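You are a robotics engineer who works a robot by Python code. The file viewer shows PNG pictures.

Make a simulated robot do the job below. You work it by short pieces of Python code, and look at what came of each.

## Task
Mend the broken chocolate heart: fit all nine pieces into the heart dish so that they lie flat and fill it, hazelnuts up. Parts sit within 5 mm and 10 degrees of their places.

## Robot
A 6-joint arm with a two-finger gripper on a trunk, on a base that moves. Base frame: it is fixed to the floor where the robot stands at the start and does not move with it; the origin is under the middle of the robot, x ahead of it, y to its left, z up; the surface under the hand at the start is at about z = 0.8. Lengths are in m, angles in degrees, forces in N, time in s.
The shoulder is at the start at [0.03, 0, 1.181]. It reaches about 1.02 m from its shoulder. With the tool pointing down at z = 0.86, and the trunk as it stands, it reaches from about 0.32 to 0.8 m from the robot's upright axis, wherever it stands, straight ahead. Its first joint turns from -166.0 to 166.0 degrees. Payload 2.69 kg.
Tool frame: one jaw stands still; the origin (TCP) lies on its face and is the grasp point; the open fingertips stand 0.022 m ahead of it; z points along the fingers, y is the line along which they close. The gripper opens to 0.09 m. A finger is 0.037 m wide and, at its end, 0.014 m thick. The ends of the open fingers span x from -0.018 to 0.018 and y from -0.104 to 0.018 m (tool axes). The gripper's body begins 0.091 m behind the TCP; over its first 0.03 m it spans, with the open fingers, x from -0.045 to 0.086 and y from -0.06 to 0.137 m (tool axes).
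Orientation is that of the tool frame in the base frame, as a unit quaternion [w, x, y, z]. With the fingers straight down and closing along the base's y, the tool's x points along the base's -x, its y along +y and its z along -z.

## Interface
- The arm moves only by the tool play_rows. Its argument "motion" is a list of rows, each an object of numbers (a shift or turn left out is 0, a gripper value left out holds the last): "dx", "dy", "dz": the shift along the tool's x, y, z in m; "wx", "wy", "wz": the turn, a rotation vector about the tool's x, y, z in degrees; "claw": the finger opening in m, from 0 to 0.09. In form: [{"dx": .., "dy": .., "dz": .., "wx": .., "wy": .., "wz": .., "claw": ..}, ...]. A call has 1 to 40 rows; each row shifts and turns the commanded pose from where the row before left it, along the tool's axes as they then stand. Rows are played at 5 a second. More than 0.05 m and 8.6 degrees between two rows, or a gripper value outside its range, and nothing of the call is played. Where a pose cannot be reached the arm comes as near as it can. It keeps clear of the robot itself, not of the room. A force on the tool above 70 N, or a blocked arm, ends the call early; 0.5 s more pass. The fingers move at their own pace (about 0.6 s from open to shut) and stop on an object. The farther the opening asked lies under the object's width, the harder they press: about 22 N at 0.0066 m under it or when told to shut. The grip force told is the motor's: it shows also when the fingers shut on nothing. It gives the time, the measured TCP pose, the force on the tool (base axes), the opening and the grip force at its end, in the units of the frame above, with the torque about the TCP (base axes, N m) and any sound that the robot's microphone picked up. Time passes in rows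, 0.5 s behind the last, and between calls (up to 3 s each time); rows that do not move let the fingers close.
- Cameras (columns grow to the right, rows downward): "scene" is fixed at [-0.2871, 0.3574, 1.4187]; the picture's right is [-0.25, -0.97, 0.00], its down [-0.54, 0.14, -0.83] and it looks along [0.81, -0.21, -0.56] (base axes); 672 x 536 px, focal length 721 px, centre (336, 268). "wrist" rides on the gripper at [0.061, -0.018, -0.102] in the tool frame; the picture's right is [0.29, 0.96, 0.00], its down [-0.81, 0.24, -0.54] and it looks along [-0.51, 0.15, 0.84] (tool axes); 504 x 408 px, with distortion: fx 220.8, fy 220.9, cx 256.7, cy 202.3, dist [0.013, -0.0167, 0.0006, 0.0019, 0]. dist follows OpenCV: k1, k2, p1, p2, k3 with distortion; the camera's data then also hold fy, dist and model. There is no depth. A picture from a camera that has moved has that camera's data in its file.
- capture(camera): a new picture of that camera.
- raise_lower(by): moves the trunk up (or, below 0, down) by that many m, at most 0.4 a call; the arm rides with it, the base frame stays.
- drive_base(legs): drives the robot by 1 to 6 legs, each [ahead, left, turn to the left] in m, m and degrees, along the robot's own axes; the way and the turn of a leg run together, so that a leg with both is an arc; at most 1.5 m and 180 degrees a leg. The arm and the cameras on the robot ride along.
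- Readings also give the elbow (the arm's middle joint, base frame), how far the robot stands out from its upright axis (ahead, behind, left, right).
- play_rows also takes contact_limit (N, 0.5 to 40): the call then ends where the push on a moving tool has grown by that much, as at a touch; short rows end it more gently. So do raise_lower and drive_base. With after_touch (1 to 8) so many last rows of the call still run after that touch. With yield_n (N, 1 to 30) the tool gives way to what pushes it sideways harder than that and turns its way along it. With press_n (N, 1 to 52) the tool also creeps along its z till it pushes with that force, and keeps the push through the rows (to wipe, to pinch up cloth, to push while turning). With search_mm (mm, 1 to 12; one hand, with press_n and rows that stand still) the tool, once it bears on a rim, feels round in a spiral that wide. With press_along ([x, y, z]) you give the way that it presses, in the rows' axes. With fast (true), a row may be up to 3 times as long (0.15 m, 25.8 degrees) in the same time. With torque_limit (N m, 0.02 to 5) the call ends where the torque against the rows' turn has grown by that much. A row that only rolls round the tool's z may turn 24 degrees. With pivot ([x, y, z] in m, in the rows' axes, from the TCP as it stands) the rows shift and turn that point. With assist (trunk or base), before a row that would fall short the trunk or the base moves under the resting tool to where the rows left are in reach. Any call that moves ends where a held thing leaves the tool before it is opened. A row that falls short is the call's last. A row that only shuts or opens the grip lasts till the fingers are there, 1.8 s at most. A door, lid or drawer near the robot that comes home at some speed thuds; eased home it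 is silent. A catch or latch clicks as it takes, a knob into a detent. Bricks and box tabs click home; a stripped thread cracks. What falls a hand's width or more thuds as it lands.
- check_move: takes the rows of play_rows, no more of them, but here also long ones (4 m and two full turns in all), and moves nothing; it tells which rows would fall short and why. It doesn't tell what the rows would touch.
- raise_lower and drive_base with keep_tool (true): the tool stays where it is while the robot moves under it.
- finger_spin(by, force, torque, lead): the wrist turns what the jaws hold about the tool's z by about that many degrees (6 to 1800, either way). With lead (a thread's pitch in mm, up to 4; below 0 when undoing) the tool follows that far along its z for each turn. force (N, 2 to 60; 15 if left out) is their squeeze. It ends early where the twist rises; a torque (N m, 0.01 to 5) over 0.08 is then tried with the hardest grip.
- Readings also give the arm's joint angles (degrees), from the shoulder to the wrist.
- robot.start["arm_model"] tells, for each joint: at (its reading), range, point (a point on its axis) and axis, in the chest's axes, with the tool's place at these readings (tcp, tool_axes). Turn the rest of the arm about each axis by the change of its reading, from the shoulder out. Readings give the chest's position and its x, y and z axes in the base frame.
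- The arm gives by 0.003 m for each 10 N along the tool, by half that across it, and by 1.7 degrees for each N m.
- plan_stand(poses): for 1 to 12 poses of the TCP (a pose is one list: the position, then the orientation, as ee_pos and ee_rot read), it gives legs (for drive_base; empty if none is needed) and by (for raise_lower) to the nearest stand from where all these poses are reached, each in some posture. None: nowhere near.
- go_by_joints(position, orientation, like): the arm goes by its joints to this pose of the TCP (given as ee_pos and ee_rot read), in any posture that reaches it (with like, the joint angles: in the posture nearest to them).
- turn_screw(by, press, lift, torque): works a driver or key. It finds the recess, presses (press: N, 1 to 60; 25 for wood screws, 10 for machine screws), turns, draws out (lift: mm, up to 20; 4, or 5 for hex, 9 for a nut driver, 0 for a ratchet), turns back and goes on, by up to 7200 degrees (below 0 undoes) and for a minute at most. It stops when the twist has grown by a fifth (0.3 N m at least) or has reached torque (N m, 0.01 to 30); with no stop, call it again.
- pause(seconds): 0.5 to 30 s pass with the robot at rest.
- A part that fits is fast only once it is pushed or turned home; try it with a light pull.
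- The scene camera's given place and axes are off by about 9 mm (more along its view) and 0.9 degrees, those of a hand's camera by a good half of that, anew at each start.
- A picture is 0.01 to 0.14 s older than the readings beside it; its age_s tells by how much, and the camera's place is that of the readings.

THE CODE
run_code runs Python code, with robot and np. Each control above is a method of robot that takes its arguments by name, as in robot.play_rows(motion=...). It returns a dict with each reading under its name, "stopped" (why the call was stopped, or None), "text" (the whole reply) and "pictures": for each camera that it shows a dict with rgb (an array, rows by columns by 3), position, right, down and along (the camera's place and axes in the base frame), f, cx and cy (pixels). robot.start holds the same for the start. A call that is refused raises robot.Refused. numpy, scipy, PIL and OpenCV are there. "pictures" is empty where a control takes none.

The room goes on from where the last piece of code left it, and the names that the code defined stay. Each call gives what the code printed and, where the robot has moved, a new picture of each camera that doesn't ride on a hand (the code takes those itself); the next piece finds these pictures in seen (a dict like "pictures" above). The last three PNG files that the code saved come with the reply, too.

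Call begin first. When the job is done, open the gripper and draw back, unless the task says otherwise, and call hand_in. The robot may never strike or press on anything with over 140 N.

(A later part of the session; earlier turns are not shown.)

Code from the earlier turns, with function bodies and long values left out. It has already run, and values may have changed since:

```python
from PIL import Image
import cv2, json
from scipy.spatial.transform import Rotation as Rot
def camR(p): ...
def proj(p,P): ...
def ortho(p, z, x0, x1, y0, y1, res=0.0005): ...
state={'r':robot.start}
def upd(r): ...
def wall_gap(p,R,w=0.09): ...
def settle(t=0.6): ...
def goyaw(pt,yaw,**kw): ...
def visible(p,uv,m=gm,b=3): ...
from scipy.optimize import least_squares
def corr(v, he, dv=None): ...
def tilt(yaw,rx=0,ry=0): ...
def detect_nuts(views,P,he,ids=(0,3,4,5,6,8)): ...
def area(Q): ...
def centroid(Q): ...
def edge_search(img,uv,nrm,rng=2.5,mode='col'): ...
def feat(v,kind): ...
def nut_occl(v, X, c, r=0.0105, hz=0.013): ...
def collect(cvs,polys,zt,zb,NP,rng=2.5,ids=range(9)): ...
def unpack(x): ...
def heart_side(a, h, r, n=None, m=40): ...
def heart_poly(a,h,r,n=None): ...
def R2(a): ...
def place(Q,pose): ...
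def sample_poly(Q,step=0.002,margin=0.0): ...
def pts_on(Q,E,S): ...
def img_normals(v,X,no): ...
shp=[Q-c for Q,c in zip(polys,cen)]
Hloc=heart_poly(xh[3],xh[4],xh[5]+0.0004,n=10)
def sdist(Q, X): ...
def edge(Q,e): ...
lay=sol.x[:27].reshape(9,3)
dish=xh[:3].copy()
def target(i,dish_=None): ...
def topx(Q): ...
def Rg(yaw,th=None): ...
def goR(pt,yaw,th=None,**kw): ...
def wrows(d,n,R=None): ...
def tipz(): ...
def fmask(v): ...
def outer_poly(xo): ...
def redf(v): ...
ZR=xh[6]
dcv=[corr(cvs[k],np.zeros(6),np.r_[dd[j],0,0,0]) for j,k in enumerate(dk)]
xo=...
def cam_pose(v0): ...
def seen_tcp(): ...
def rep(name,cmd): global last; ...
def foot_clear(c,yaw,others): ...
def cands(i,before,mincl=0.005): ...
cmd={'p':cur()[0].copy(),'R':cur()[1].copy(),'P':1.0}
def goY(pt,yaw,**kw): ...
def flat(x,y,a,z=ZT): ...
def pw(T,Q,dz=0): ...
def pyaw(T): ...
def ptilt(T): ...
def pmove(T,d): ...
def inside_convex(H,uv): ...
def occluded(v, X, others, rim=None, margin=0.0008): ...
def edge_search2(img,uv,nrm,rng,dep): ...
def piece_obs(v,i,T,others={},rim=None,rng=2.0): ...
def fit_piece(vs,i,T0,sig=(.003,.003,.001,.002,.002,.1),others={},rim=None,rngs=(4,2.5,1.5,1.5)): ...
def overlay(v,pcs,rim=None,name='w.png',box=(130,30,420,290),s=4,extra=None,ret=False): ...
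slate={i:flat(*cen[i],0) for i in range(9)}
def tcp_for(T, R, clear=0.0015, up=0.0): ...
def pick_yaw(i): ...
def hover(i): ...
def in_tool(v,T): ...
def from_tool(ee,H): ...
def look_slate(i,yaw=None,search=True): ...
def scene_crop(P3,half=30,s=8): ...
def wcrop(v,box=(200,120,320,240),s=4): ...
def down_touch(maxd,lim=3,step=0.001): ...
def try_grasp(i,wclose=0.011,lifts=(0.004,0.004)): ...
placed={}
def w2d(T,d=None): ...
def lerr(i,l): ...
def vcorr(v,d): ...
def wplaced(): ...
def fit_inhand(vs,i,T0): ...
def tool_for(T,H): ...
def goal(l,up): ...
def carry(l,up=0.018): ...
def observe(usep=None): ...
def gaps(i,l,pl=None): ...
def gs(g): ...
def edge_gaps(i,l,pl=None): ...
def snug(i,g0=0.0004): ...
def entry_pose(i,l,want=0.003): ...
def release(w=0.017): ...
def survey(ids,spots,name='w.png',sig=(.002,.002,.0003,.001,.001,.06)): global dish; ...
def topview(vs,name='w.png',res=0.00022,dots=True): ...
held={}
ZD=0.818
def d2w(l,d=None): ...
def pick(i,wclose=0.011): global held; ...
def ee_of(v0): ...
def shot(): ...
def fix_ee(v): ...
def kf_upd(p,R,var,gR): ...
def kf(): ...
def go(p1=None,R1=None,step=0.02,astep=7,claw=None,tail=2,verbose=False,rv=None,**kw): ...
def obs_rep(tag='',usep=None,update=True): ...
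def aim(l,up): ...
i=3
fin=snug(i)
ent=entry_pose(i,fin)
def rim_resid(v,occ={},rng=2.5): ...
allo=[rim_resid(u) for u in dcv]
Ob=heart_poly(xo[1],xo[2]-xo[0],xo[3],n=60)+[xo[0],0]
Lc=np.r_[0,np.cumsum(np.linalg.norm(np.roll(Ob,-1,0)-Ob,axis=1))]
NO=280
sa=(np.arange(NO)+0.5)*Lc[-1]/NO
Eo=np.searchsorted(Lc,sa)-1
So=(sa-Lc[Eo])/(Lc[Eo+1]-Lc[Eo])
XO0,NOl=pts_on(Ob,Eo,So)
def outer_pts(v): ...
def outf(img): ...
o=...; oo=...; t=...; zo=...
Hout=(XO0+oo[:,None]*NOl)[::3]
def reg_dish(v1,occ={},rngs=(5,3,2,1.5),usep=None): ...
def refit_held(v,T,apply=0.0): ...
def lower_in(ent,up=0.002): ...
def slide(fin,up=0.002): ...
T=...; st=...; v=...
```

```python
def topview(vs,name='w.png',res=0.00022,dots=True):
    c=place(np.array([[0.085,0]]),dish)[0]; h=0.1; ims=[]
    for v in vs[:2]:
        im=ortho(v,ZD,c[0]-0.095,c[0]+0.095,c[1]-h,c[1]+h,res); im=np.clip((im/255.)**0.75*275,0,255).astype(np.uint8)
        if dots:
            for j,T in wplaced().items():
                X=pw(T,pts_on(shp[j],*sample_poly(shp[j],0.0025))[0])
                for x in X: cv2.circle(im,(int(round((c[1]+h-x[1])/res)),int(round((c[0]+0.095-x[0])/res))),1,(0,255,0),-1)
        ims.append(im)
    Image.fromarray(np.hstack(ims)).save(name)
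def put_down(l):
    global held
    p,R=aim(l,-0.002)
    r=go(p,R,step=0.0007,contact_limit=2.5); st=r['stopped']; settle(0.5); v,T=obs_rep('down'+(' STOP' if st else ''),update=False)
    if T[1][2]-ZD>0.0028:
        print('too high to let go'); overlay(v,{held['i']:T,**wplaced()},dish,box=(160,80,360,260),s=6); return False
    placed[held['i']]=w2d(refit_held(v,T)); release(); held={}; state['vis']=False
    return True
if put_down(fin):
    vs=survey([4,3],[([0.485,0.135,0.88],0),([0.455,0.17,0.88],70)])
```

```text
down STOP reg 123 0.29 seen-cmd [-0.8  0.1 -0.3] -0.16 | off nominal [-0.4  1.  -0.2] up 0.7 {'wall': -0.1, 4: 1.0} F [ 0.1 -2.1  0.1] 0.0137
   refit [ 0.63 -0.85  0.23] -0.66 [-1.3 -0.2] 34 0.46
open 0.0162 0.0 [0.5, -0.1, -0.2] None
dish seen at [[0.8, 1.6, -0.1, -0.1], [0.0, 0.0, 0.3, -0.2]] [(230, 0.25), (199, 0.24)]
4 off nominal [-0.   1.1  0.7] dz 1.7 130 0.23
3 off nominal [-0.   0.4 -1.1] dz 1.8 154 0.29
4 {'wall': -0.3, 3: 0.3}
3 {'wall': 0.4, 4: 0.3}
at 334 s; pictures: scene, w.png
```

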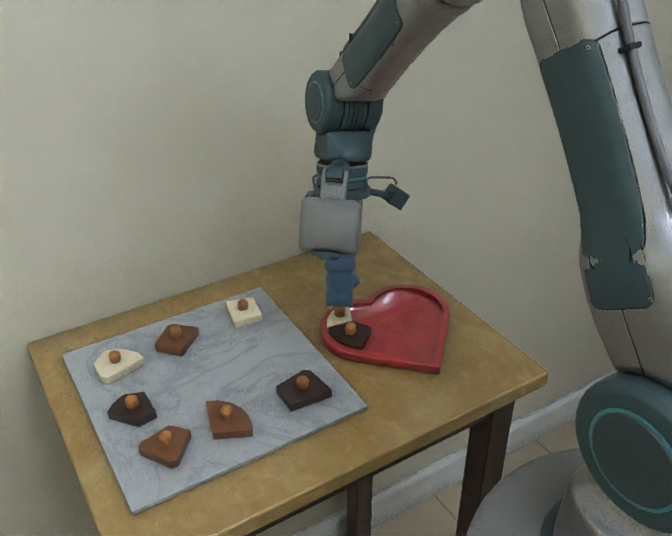

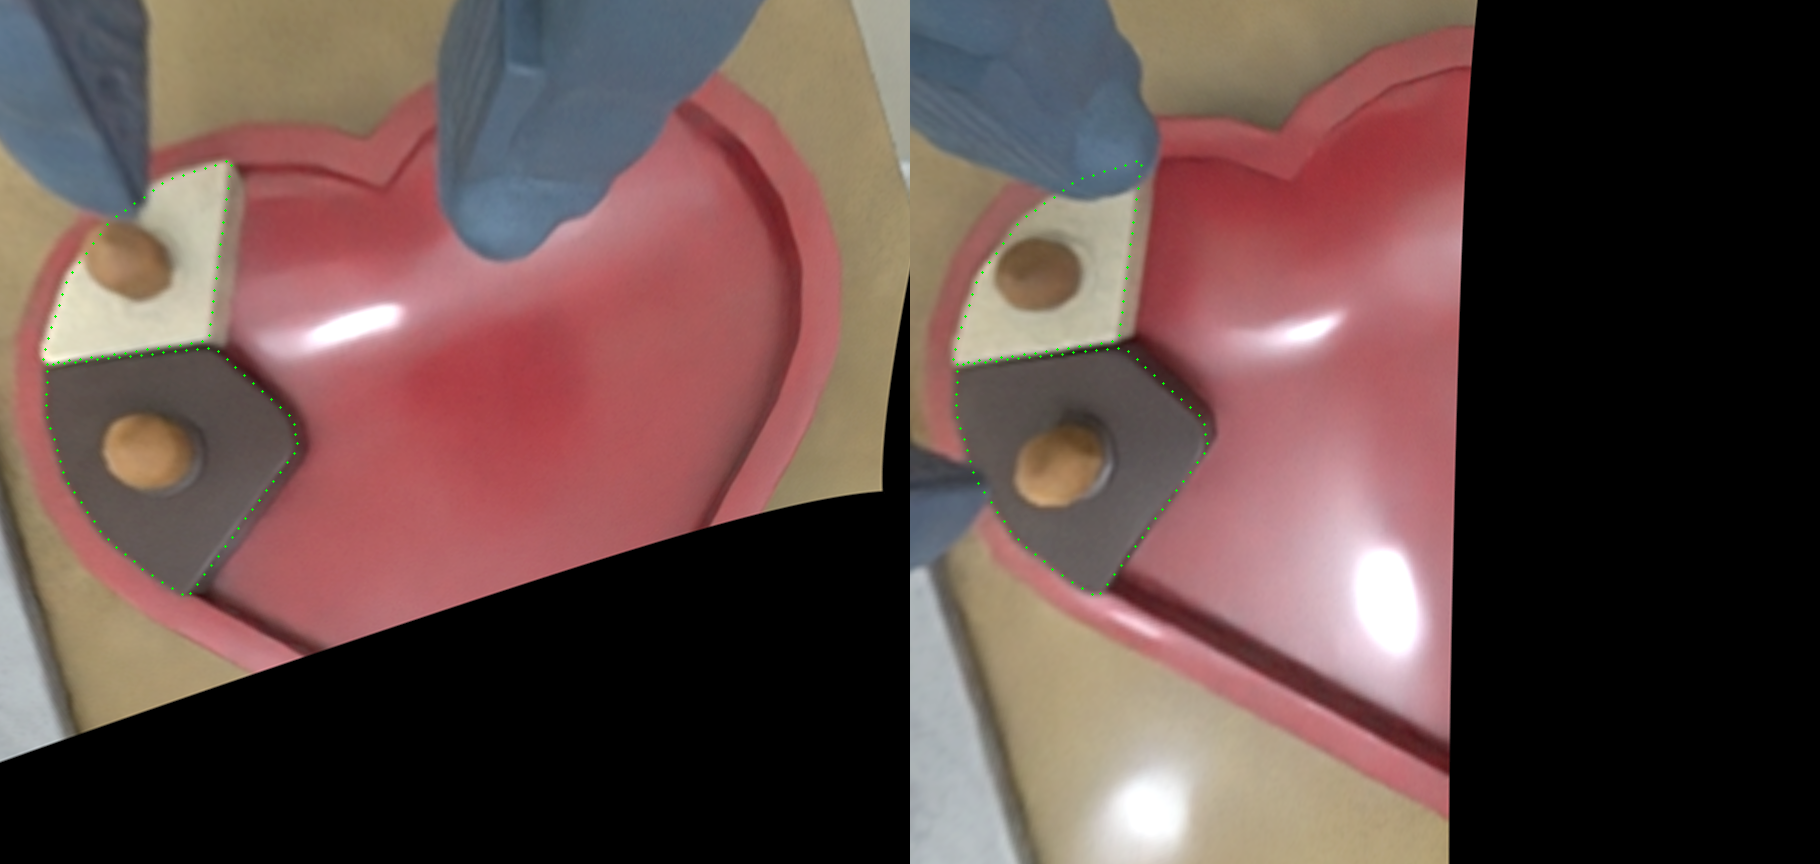

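```python
ZD=0.8185
def pick(i,wclose=0.011):
    global held
    state['vis']=False
    v,T=hover(i)
    R=Rg(pick_yaw(i)); p=tcp_for(slate[i],R,clear=0.001,up=0.0)
    go(p+[0,0,0.008],R,step=0.004,contact_limit=4)
    r,st=down_touch(0.009); print('touch',bool(st),tipz().round(4),r['ft_force'])
    if tipz()[2]>0.8235:
        print('stopped high'); overlay(shot(),{i:slate[i]}); return False
    upd(robot.play_rows(motion=[{'claw':0.0165},{},{}]))
    r,st=down_touch(0.004); print('touch',bool(st),tipz().round(4),r['ft_force'],r['width'],r['grasp_force'])
    upd(robot.play_rows(motion=[{'claw':wclose},{},{}])); r=settle(0.5); print('closed',tipz().round(4),r['ft_force'],r['width'],r['grasp_force'])
    v0=shot(); z=(v0['ee'][0]+v0['ee'][1]@[0,0,0.022])[2]-0.0013
    T0,n,e=fit_piece([v0],i,(slate[i][0],np.r_[slate[i][1][:2],z]),sig=(.003,.003,.0004,.001,.001,.1),rngs=(6,4,2.5,1.5)); H0=in_tool(v0,T0)
    print('closed: in hand',(H0[1]*1000).round(2),round(pyaw(T0),2),n,round(e,2),'z',T0[1][2].round(4))
    slate[i]=flat(T0[1][0],T0[1][1],np.radians(pyaw(T0)))
    W=[overlay(v0,{i:T0},box=(190,105,330,245),s=4,ret=True)]; vs=[]
    for dz in (0.005,0.008):
        r=go(cmd['p']+[0,0,dz],step=0.002); r=settle(1.0); v=shot(); vs.append(v)
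        T,n,e=fit_piece([v],i,from_tool(v['ee'],H0),sig=(.001,.001,.0002,.02,.02,.03),rngs=(3,2,1.5)); H=in_tool(v,T)
        print('lift',r['width'],r['grasp_force'],'in hand',(H[1]*1000).round(2),round(pyaw(T),2),ptilt(T).round(1),n,round(e,2))
        W.append(overlay(v,{i:from_tool(v['ee'],H0)},box=(190,105,330,245),s=4,ret=True))
        if r['grasp_force']<3: break
    Image.fromarray(np.hstack(W)).save('a.png')
    T,n,e=fit_piece([v],i,from_tool(v['ee'],H0),sig=(.001,.001,.0002,.001,.001,.03),rngs=(3,2,1.5))
    held={'i':i,'H':in_tool(v,T),'H0':H0,'ref':v,'ref0':v0}
    return r['grasp_force']>3
def bring(i,g0=0.0004,want=0.003):
    global fin,ent
    fin=snug(i,g0); ent=entry_pose(i,fin,want); print('final',lerr(i,fin).round(1),gs(gaps(i,fin)),'entry',lerr(i,ent).round(1),gs(gaps(i,ent)))
    carry(ent,0.017)
    v,T=obs_rep('hover'); refit_held(v,T,0.4)
    go(*aim(ent,0.015),step=0.003); v,T=obs_rep('hover'); refit_held(v,T,0.3)
    go(*aim(ent,0.014),step=0.003); v,T=obs_rep('hover'); refit_held(v,T)
    overlay(v,{i:T,**wplaced()},dish,box=(100,40,400,300),s=4)
    return v,T
i=1
if pick(i): v,T=bring(i)
```

```text
pick yaw 8.1 wall gap 0.234
piece seen [-0.6   0.19 -0.49] 0.01 86 0.19
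touch True [0.3227 0.3487 0.8209] [0.3, 1.0, 1.8]
touch True [0.323  0.3506 0.818 ] [1.3, 0.2, 0.8] 0.0158 0.2
closed [0.3234 0.3511 0.8185] [0.4, 0.2, 1.3] 0.0136 8.1
closed: in hand [  1.14 -10.17  21.19] 0.59 53 0.29 z 0.8168
lift 0.0136 8.2 in hand [  0.98 -10.41  21.19] 0.23 [1.3 1.2] 53 0.17
lift 0.0136 8.4 in hand [  0.92 -10.31  21.23] 0.14 [1.2 1.1] 54 0.17
final [-0.  -0.4  0.1] {'wall': 0.2} entry [-0.9  2.7  0.1] {'wall': 2.8}
t 362.9 pos [0.483, 0.0489, 0.8584] yaw -0.7 F [0.2, 0.4, 0.5] w 0.0136 g 8.1 J [2.2, 22.5, 0.0, 120.2, 25.1, 40.6, -21.2] stop None
hover reg 188 0.41 seen-cmd [-1.  -1.9  0.5] 0.07 | off nominal [-2.3  0.8  0.1] up 17.2 {'wall': 0.4} F [0.2 0.4 0.5] 0.0136
   refit [ 0.19 -0.18 -0.16] -0.16 [0.6 0.3] 48 0.36
hover reg 195 0.41 seen-cmd [ 0.  -0.5  0.8] 0.07 | off nominal [-0.9  2.3  0.1] up 15.7 {'wall': 2.5} F [ 0.2  0.3 -0.5] 0.0136
   refit [-0.02 -0.36 -0.15] -0.21 [0.6 0.1] 51 0.26
hover reg 197 0.4 seen-cmd [0.9 0.8 0.8] 0.01 | off nominal [0.3 3.2 0.1] up 14.8 {'wall': 1.8} F [-0.1  0.2 -0.6] 0.0136
   refit [ 0.05 -0.01 -0.15] 0.04 [0.5 0.3] 50 0.28
at 365 s; pictures: scene, a.png, w.png
```

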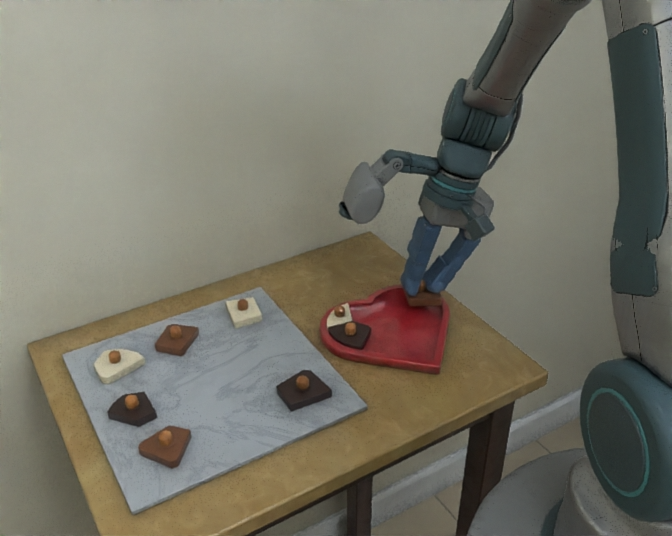

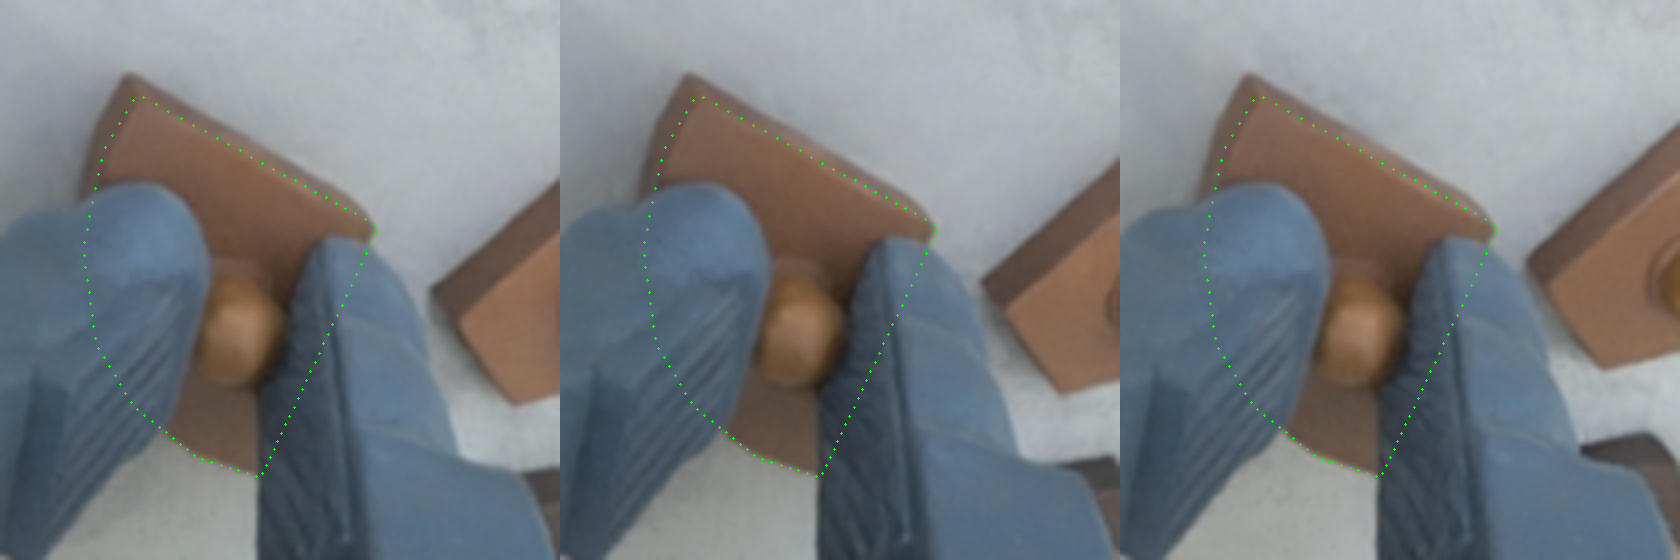

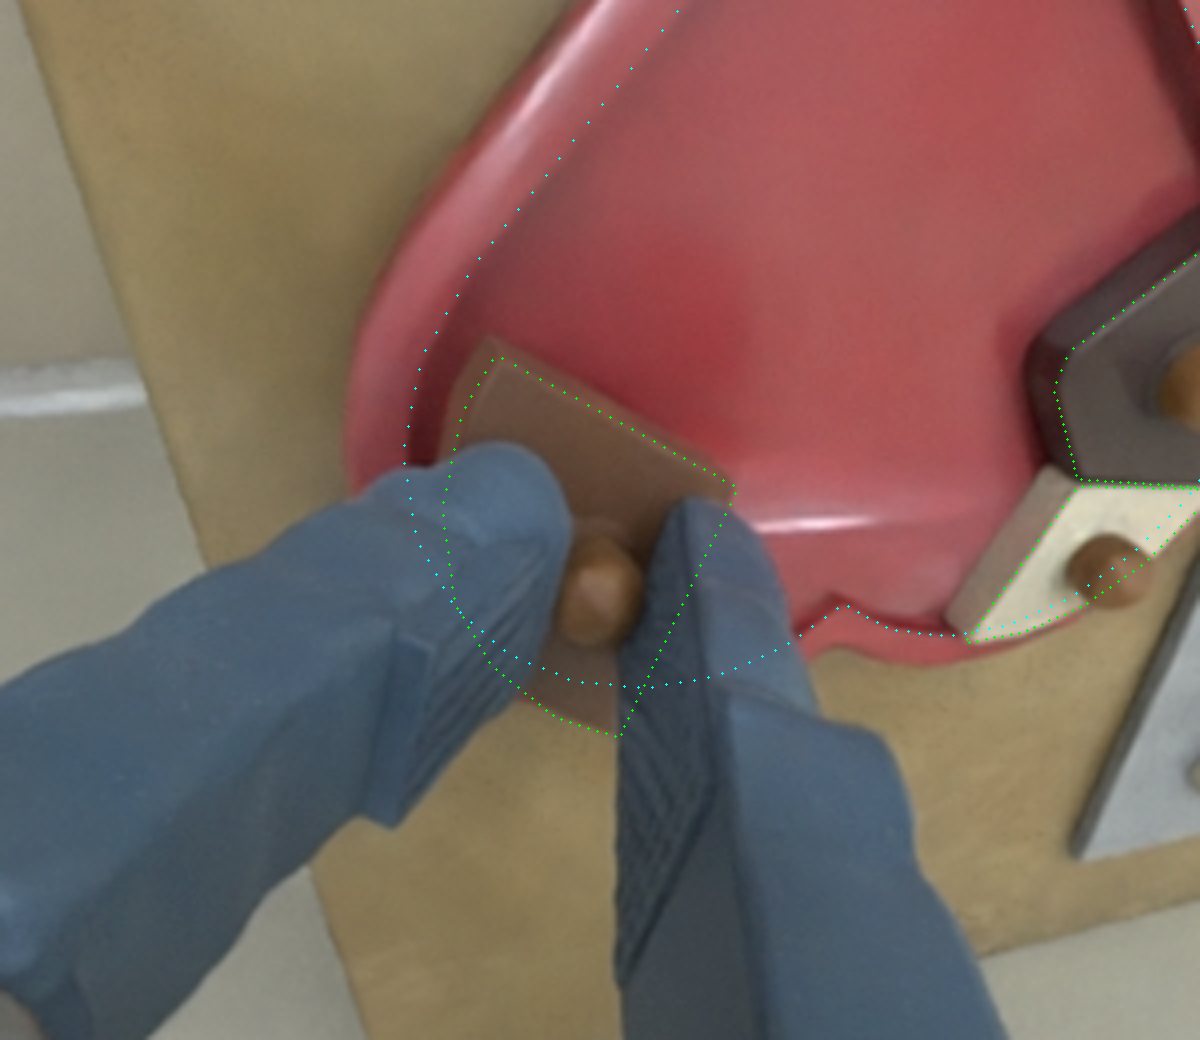

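```python
fin=fin+[0.0002,-0.0003,0]
v,T,st=lower_in(ent); refit_held(v,T)
if not st:
    v,T,st=slide(fin); refit_held(v,T)
    if put_down(fin):
        vs=survey([1],[([0.525,0.06,0.88],0),([0.475,0.10,0.88],70)])
```

```text
in reg 195 0.4 seen-cmd [ 0.1 -0.1  1. ] -0.18 | off nominal [-0.7  2.6 -0.1] up 3.0 {'wall': 2.6} F [0.6 0.3 0.5] 0.0136
   refit [ 0.18  0.23 -0.1 ] 0.06 [0.3 0.1] 40 0.21
slid reg 187 0.38 seen-cmd [-0.   0.1  0.3] 0.04 | off nominal [ 0.2 -0.6  0.1] up 2.3 {'wall': -0.1} F [0.3 0.6 0. ] 0.0136
   refit [ 0.15  0.44 -0.08] 0.06 [0.2 0.4] 40 0.14
down STOP reg 188 0.36 seen-cmd [-0.7  0.7 -0. ] 0.05 | off nominal [-0.3  0.2  0.1] up -0.3 {'wall': 0.8} F [-1.2  0.1  0.3] 0.0136
   refit [-0.19  0.06 -0.12] -1.13 [0.4 0.4] 32 0.45
open 0.0162 0.0 [-0.6, 1.1, 0.6] None
dish seen at [[0.8, 1.1, -1.5, -0.1], [0.8, 1.0, -0.5, -0.2]] [(195, 0.28), (339, 0.24)]
1 off nominal [-1.1  0.1 -2.3] dz 0.2 186 0.57
1 {'wall': 0.9}
at 381 s; pictures: scene, w.png
```

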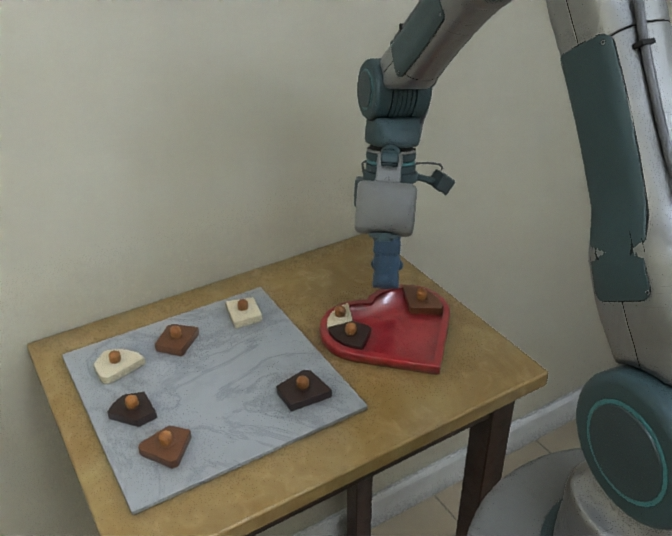

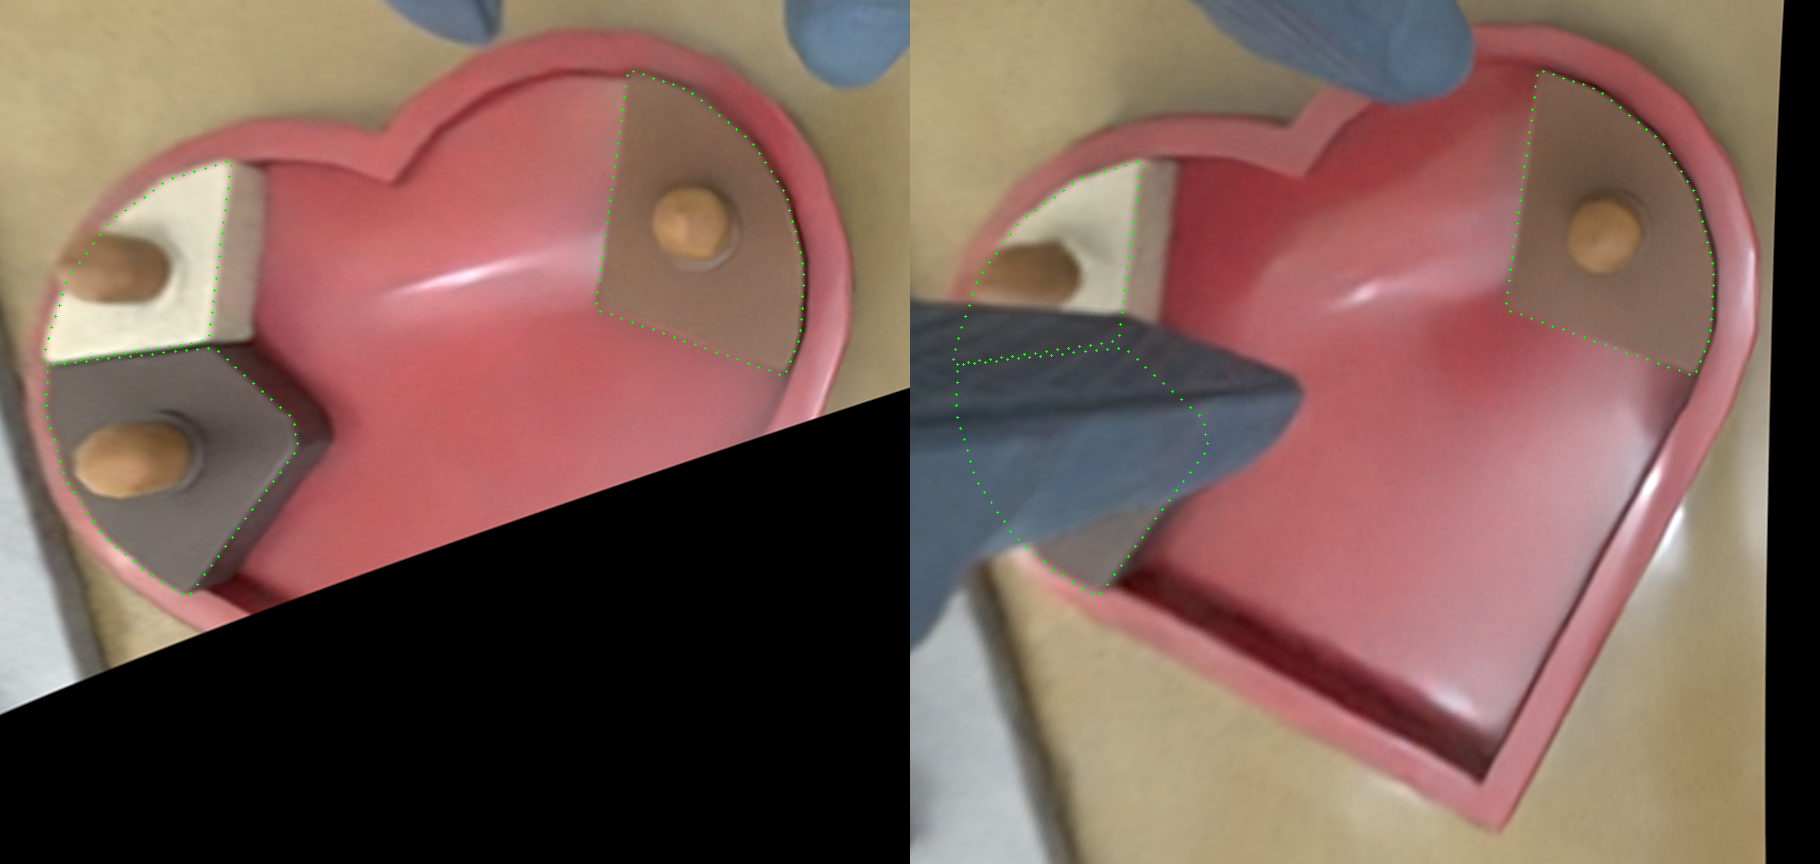

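```python
i=8
if pick(i): v,T=bring(i)
```

```text
pick yaw 16.5 wall gap 0.084
piece seen [-1.05  0.91  1.51] 0.07 68 0.29
touch True [0.4556 0.4752 0.8215] [-0.6, 0.1, -0.3]
touch True [0.4557 0.4756 0.8192] [-0.7, 0.3, 1.4] 0.0161 0.0
closed [0.4559 0.4753 0.8198] [0.5, 0.6, 1.5] 0.0138 9.7
closed: in hand [  0.95 -10.25  20.35] 2.23 39 0.31 z 0.8176
lift 0.0138 9.5 in hand [  1.05 -10.27  20.34] 2.12 [-0.   0.3] 36 0.21
lift 0.0138 10.1 in hand [  1.07 -10.2   20.33] 1.97 [-0.7  0.1] 41 0.29
final [ 0.7 -1.3 -1.3] {'wall': 0.2, 1: 0.3} entry [-4.5  3.5 -1.4] {'wall': 2.6, 1: 2.6}
t 411.2 pos [0.4849, 0.0879, 0.8569] yaw 66.1 F [-0.1, -1.6, 0.0] w 0.0138 g 9.6 J [-6.8, 29.4, 0.0, 108.3, 9.7, 56.6, -65.7] stop None
hover reg 294 0.25 seen-cmd [-0.4 -0.9 -0.1] 0.1 | off nominal [-4.3  2.  -1.3] up 16.4 {'wall': 3.3, 1: 1.4} F [-0.1 -1.6  0. ] 0.0138
   refit [ 0.05 -0.07  0.09] -0.35 [-0.1 -0.4] 47 0.34
hover reg 292 0.2 seen-cmd [ 0.6 -0.5 -0.5] 0.52 | off nominal [-4.   2.8 -0.9] up 14.5 {'wall': 2.6, 1: 2.1} F [-0.3 -0.7  0.5] 0.0138
   refit [0.07 0.06 0.11] 0.24 [-0.6 -0.2] 50 0.25
hover reg 295 0.26 seen-cmd [ 0.6  0.2 -0.8] -0.03 | off nominal [-3.9  3.4 -1.4] up 13.2 {'wall': 2.1, 1: 2.9} F [0.  0.6 0.3] 0.0138
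   refit [ 0.06 -0.12  0.12] -0.19 [-0.5 -0.3] 48 0.22
at 413 s; pictures: scene, a.png, w.png
```

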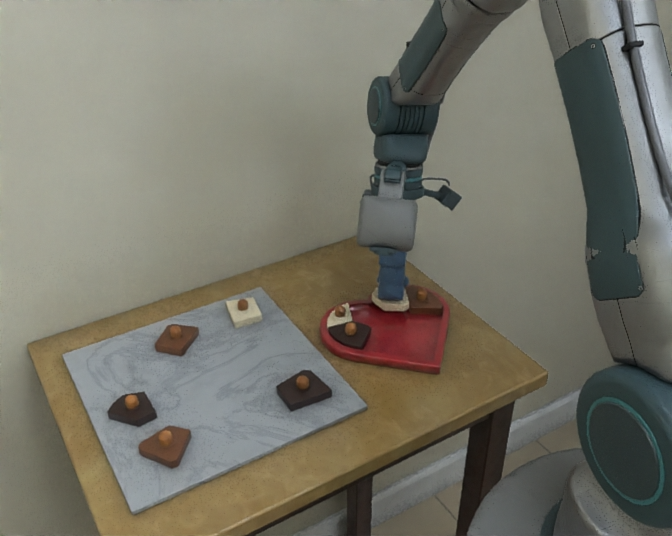

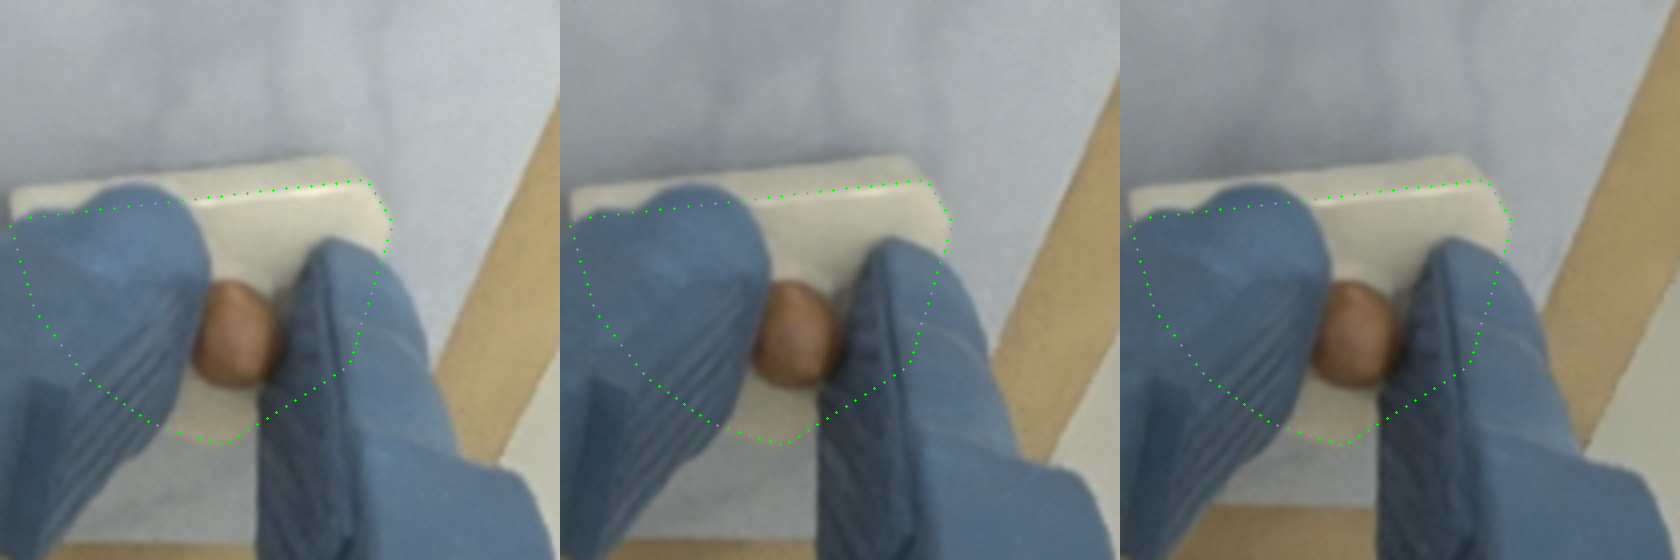

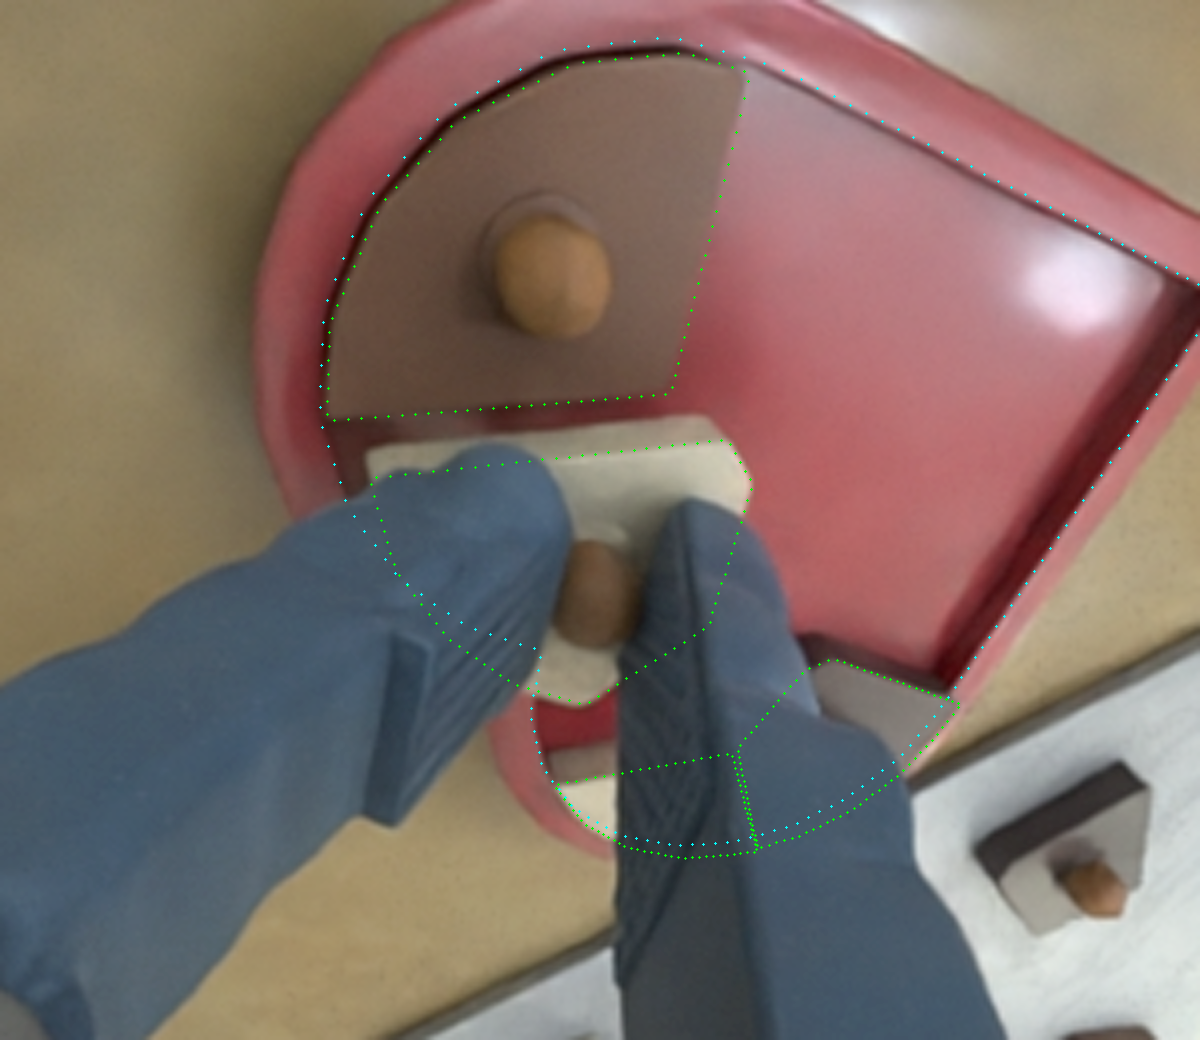

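```python
fin=lay[8]+[0.0007,-0.0015,np.radians(-0.6)]
v,T,st=lower_in(ent); refit_held(v,T)
if not st:
    v,T,st=slide(fin); refit_held(v,T)
    if put_down(fin):
        vs=survey([8,1,4,3],[([0.525,0.10,0.885],0),([0.47,0.135,0.885],70)])
```

```text
in reg 289 0.28 seen-cmd [-0.3  1.3 -0.4] -0.06 | off nominal [-4.5  4.8 -1.4] up 1.6 {'wall': 1.8, 1: 3.9} F [ 0.5  0.2 -0.1] 0.0138
   refit [0.07 0.06 0.12] -0.37 [-0.5 -0.2] 35 0.29
slid reg 270 0.29 seen-cmd [-1.5  0.4 -0.1] 0.1 | off nominal [-0.8 -0.6 -0.5] up 1.8 {'wall': 1.6, 1: 0.0} F [ 0.1 -0.3 -0.6] 0.0138
   refit [ 0.05 -0.07  0.11] -0.53 [ 0.2 -0.5] 35 0.29
down STOP reg 270 0.28 seen-cmd [-0.7 -0.5  0.5] 0.1 | off nominal [-0.5 -1.7 -0.5] up 0.3 {'wall': 0.8, 1: -0.7} F [ 0.1  0.  -0.2] 0.0138
   refit [0.01 0.03 0.13] -0.94 [ 0.2 -0.6] 37 0.22
open 0.0164 0.1 [-0.7, 1.0, 0.2] None
dish seen at [[0.8, 0.0, 0.2, -0.2], [-0.2, 0.7, -0.1, -0.2]] [(158, 0.24), (245, 0.2)]
8 off nominal [-0.7 -1.2 -0.8] dz 1.9 212 0.27
1 off nominal [-0.5  0.  -0.8] dz 1.3 136 0.39
4 off nominal [-0.   0.3  0.8] dz 2.1 133 0.21
3 off nominal [ 0.6 -0.4 -0. ] dz 2.2 130 0.32
8 {'wall': 1.4, 1: -0.0}
1 {'wall': 0.7, 8: -0.0}
4 {'wall': 0.4, 3: -0.0}
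3 {'wall': 1.2, 4: -0.0}
at 431 s; pictures: scene, w.png
```

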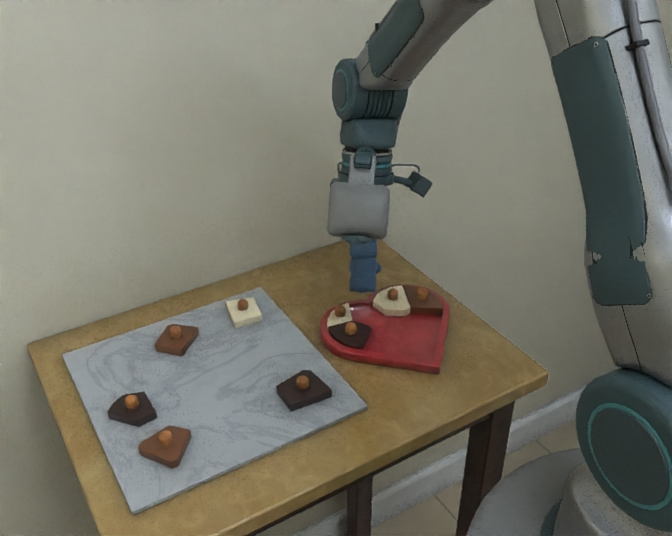

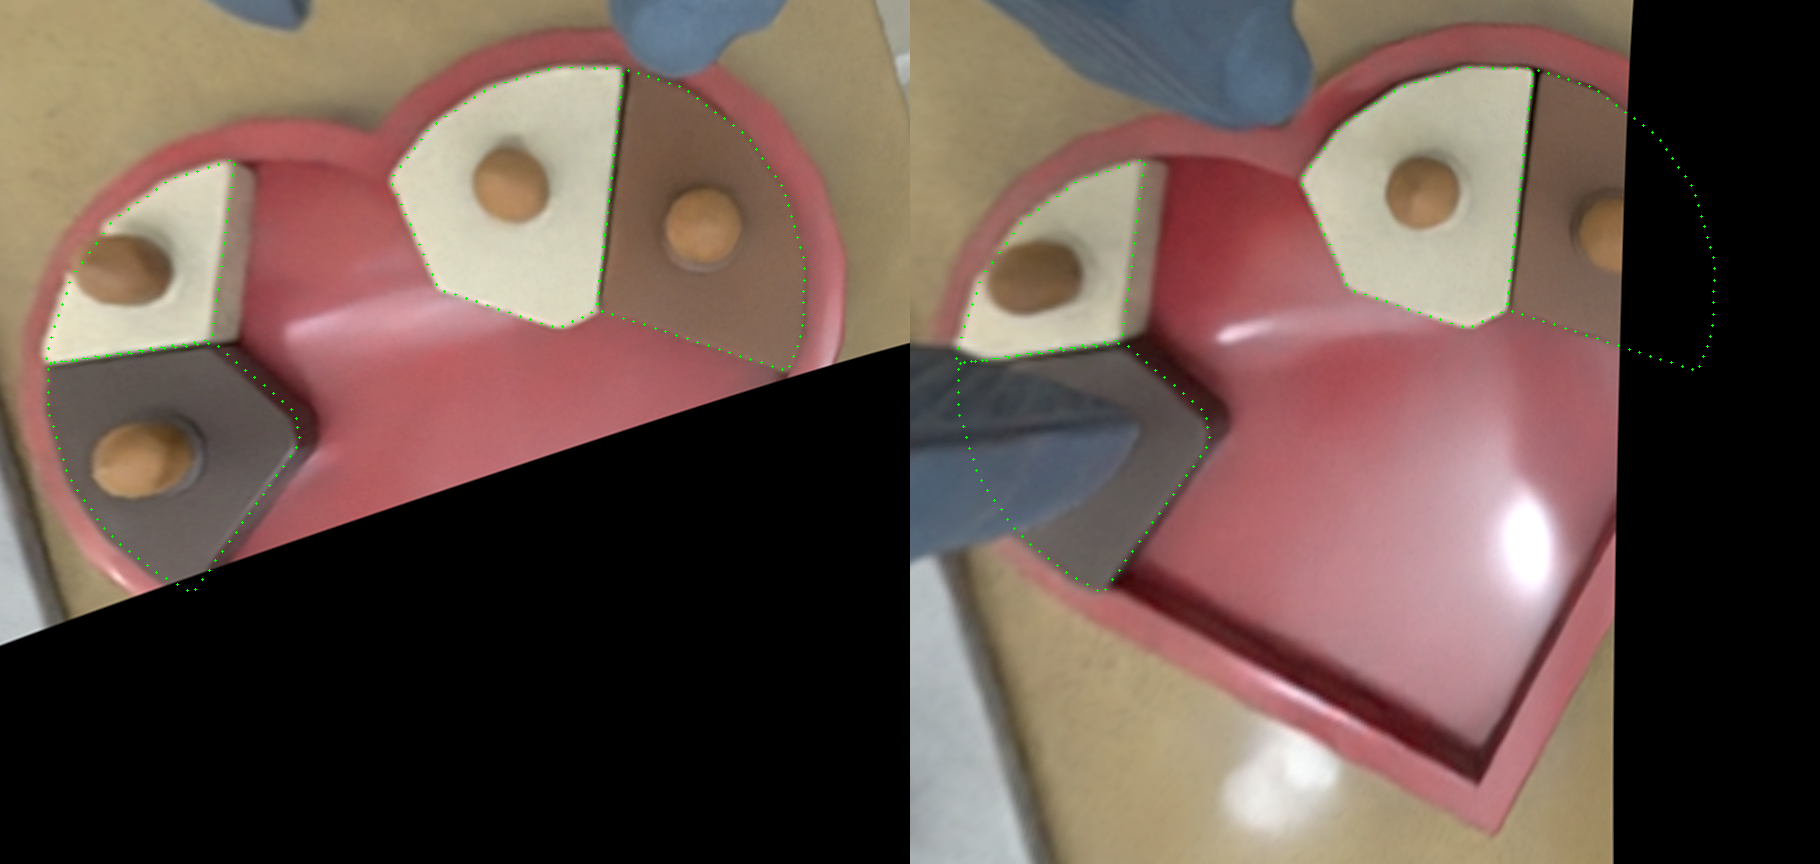

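```python
def dish_obs(v,occ,rng):
    img=v['rgb'].astype(np.float32); XX=[];M=[];N=[];Wt=[]
    Qi=place(Hloc,dish); Xi,ni=pts_on(Qi,*sample_poly(Qi,0.002,0.001)); free=np.ones(len(Xi),bool)
    for j,T in occ.items(): free&=sdist(pw(T,shp[j])[:,:2],Xi)<-0.005
    X=np.c_[Xi,np.full(len(Xi),ZR)]; uv,nn=img_normals(v,X,ni); ta=((v['position'][:2]-Xi)*ni).sum(1)/(v['position'][2]-ZR)
    ok=free&visible(v,uv,b=6)&visible(v,uv+3*nn)&visible(v,uv-3*nn)&~occluded(v,X,occ,None,0.003)
    if ok.any():
        t,g,o=edge_search(img.mean(2),uv[ok],nn[ok],rng,'pos'); o&=g>5; idx=np.nonzero(ok)[0][o]
        XX+=[X[idx]];M+=[uv[idx]+(t[o,None]+0.1)*nn[idx]];N+=[nn[idx]];Wt+=[np.where(ta[idx]>-0.1,1/0.6,1/0.35)]
    X,no,ta=outer_pts(v); uv,nn=img_normals(v,X,no)
    ok=visible(v,uv,b=6)&visible(v,uv+3*nn)&visible(v,uv-3*nn)&~occluded(v,X,occ,None,0.003)
    t,g,o=edge_search(outf(img),uv[ok],nn[ok],rng,'pos'); o&=g>5; idx=np.nonzero(ok)[0][o]
    XX+=[X[idx]];M+=[uv[idx]+t[o,None]*nn[idx]];N+=[nn[idx]];Wt+=[np.where(ta[idx]>0,1/0.7,1/0.4)]
    return np.vstack(XX),np.vstack(M),np.vstack(N),np.concatenate(Wt)
def rob(r): return np.sign(r)*np.sqrt(np.log1p(r*r))
def joint(raw,zsig=0.0003,rngs=(3,2,1.5),full=False):
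    global ZD
    vs=[reg_dish(v1,wplaced(),rngs=(5,3)) for v1 in raw]; ids=list(placed); n=len(vs); m=len(ids); k=6 if full else 3
    T0=wplaced(); x=np.zeros(6*n+k*m+1)
    def un(x):
        cv_=[vcorr(v,x[6*a:6*a+6]) for a,v in enumerate(vs)]; Ts={}
        for b,j in enumerate(ids):
            q=x[6*n+k*b:6*n+k*b+k]
            Ts[j]=pmove(T0[j],np.r_[q[0],q[1],x[-1]+(q[3] if full else 0),(q[4:6] if full else [0,0]),q[2]])
        return cv_,Ts
    d0=np.array([np.r_[v['position']-v1['position'],Rot.from_matrix(camR(v)@camR(v1).T).as_rotvec()] for v,v1 in zip(vs,raw)])
    for rng in rngs:
        cv_,Ts=un(x); D=[dish_obs(v,Ts,rng) for v in cv_]
        PO=[[piece_obs(v,j,Ts[j],{a:T for a,T in Ts.items() if a!=j},dish,rng) for j in ids] for v in cv_]
        def f(x,parts=False):
            cv_,Ts=un(x); R_=[]; pr={j:[] for j in ids}
            for v,(X,M,N,W),po in zip(cv_,D,PO):
                Xp=np.vstack([X]+[o[0]@Ts[j][0].T+Ts[j][1] for j,o in zip(ids,po)]); Mp=np.vstack([M]+[o[1] for o in po]); Np=np.vstack([N]+[o[2] for o in po])
                Wp=np.concatenate([W]+[np.where(o[0][:,2]<0,1/0.7,1/0.45) for o in po]); r=((proj(v,Xp)-Mp)*Np).sum(1); R_.append(rob(r*Wp*0.6))
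                if parts:
                    c=len(X)
                    for j,o in zip(ids,po): pr[j]+=list(r[c:c+len(o[0])]); c+=len(o[0])
            if parts: return pr
            dv=x[:6*n].reshape(n,6)+d0
            return np.concatenate(R_+[(dv/[.002,.002,.0007,.0012,.0012,.01]).ravel(),(x[6*n:-1].reshape(m,k)/[.002,.002,.06,.003,.1,.1][:k]).ravel(),[x[-1]/zsig]])
        x=least_squares(f,x,x_scale=0.001,max_nfev=8).x
    cv_,Ts=un(x); pr=f(x,True)
    print('top z',round(ZD+x[-1],5),'views',np.round((x[:6*n].reshape(n,6)+d0)[:,:3]*1000,1).tolist())
    for j in ids: placed[j]=w2d(Ts[j])
    for j in ids: print(j,lerr(j,placed[j]).round(1),len(pr[j]),round(1.48*np.median(np.abs(pr[j])),2) if pr[j] else None,gs(gaps(j,placed[j])),*(('z',Ts[j][1][2].round(4),'tilt',ptilt(Ts[j]).round(1)) if full else ()))
    return cv_,ZD+x[-1]
def tour(spots):
    raw=[]
    for pt,yw in spots:
        assert wall_gap(pt,Rg(yw),0.06)>0.03
        go([*cmd['p'][:2],max(cmd['p'][2],0.885)],tail=0,step=0.008)
        goY(pt,yw,claw=0.045); settle(0.5); raw.append(shot())
    return raw
raw=tour([([0.455,0.175,0.885],70),([0.42,0.115,0.885],150),([0.505,0.135,0.885],0),([0.49,0.075,0.885],-60)])
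vs,z=joint(raw,zsig=0.002); topview(vs,'w.png'); topview(vs[2:],'a.png')
```

```text
top z 0.81925 views [[-0.6, 0.0, 0.6], [-0.7, -1.0, -0.9], [-0.9, 0.4, 1.2], [-1.6, 0.3, -0.8]]
4 [-0.1  0.7  0.8] 287 0.23 {'wall': 0.1, 3: -0.2}
3 [ 0.4 -0.  -1. ] 253 0.35 {'wall': 1.0, 4: -0.2}
1 [-0.5  0.2 -0.8] 211 0.37 {'wall': 0.8, 8: 0.1}
8 [-0.7 -0.9 -0.7] 280 0.18 {'wall': 1.4, 1: 0.1}
at 446 s; pictures: scene, w.png, a.png
```

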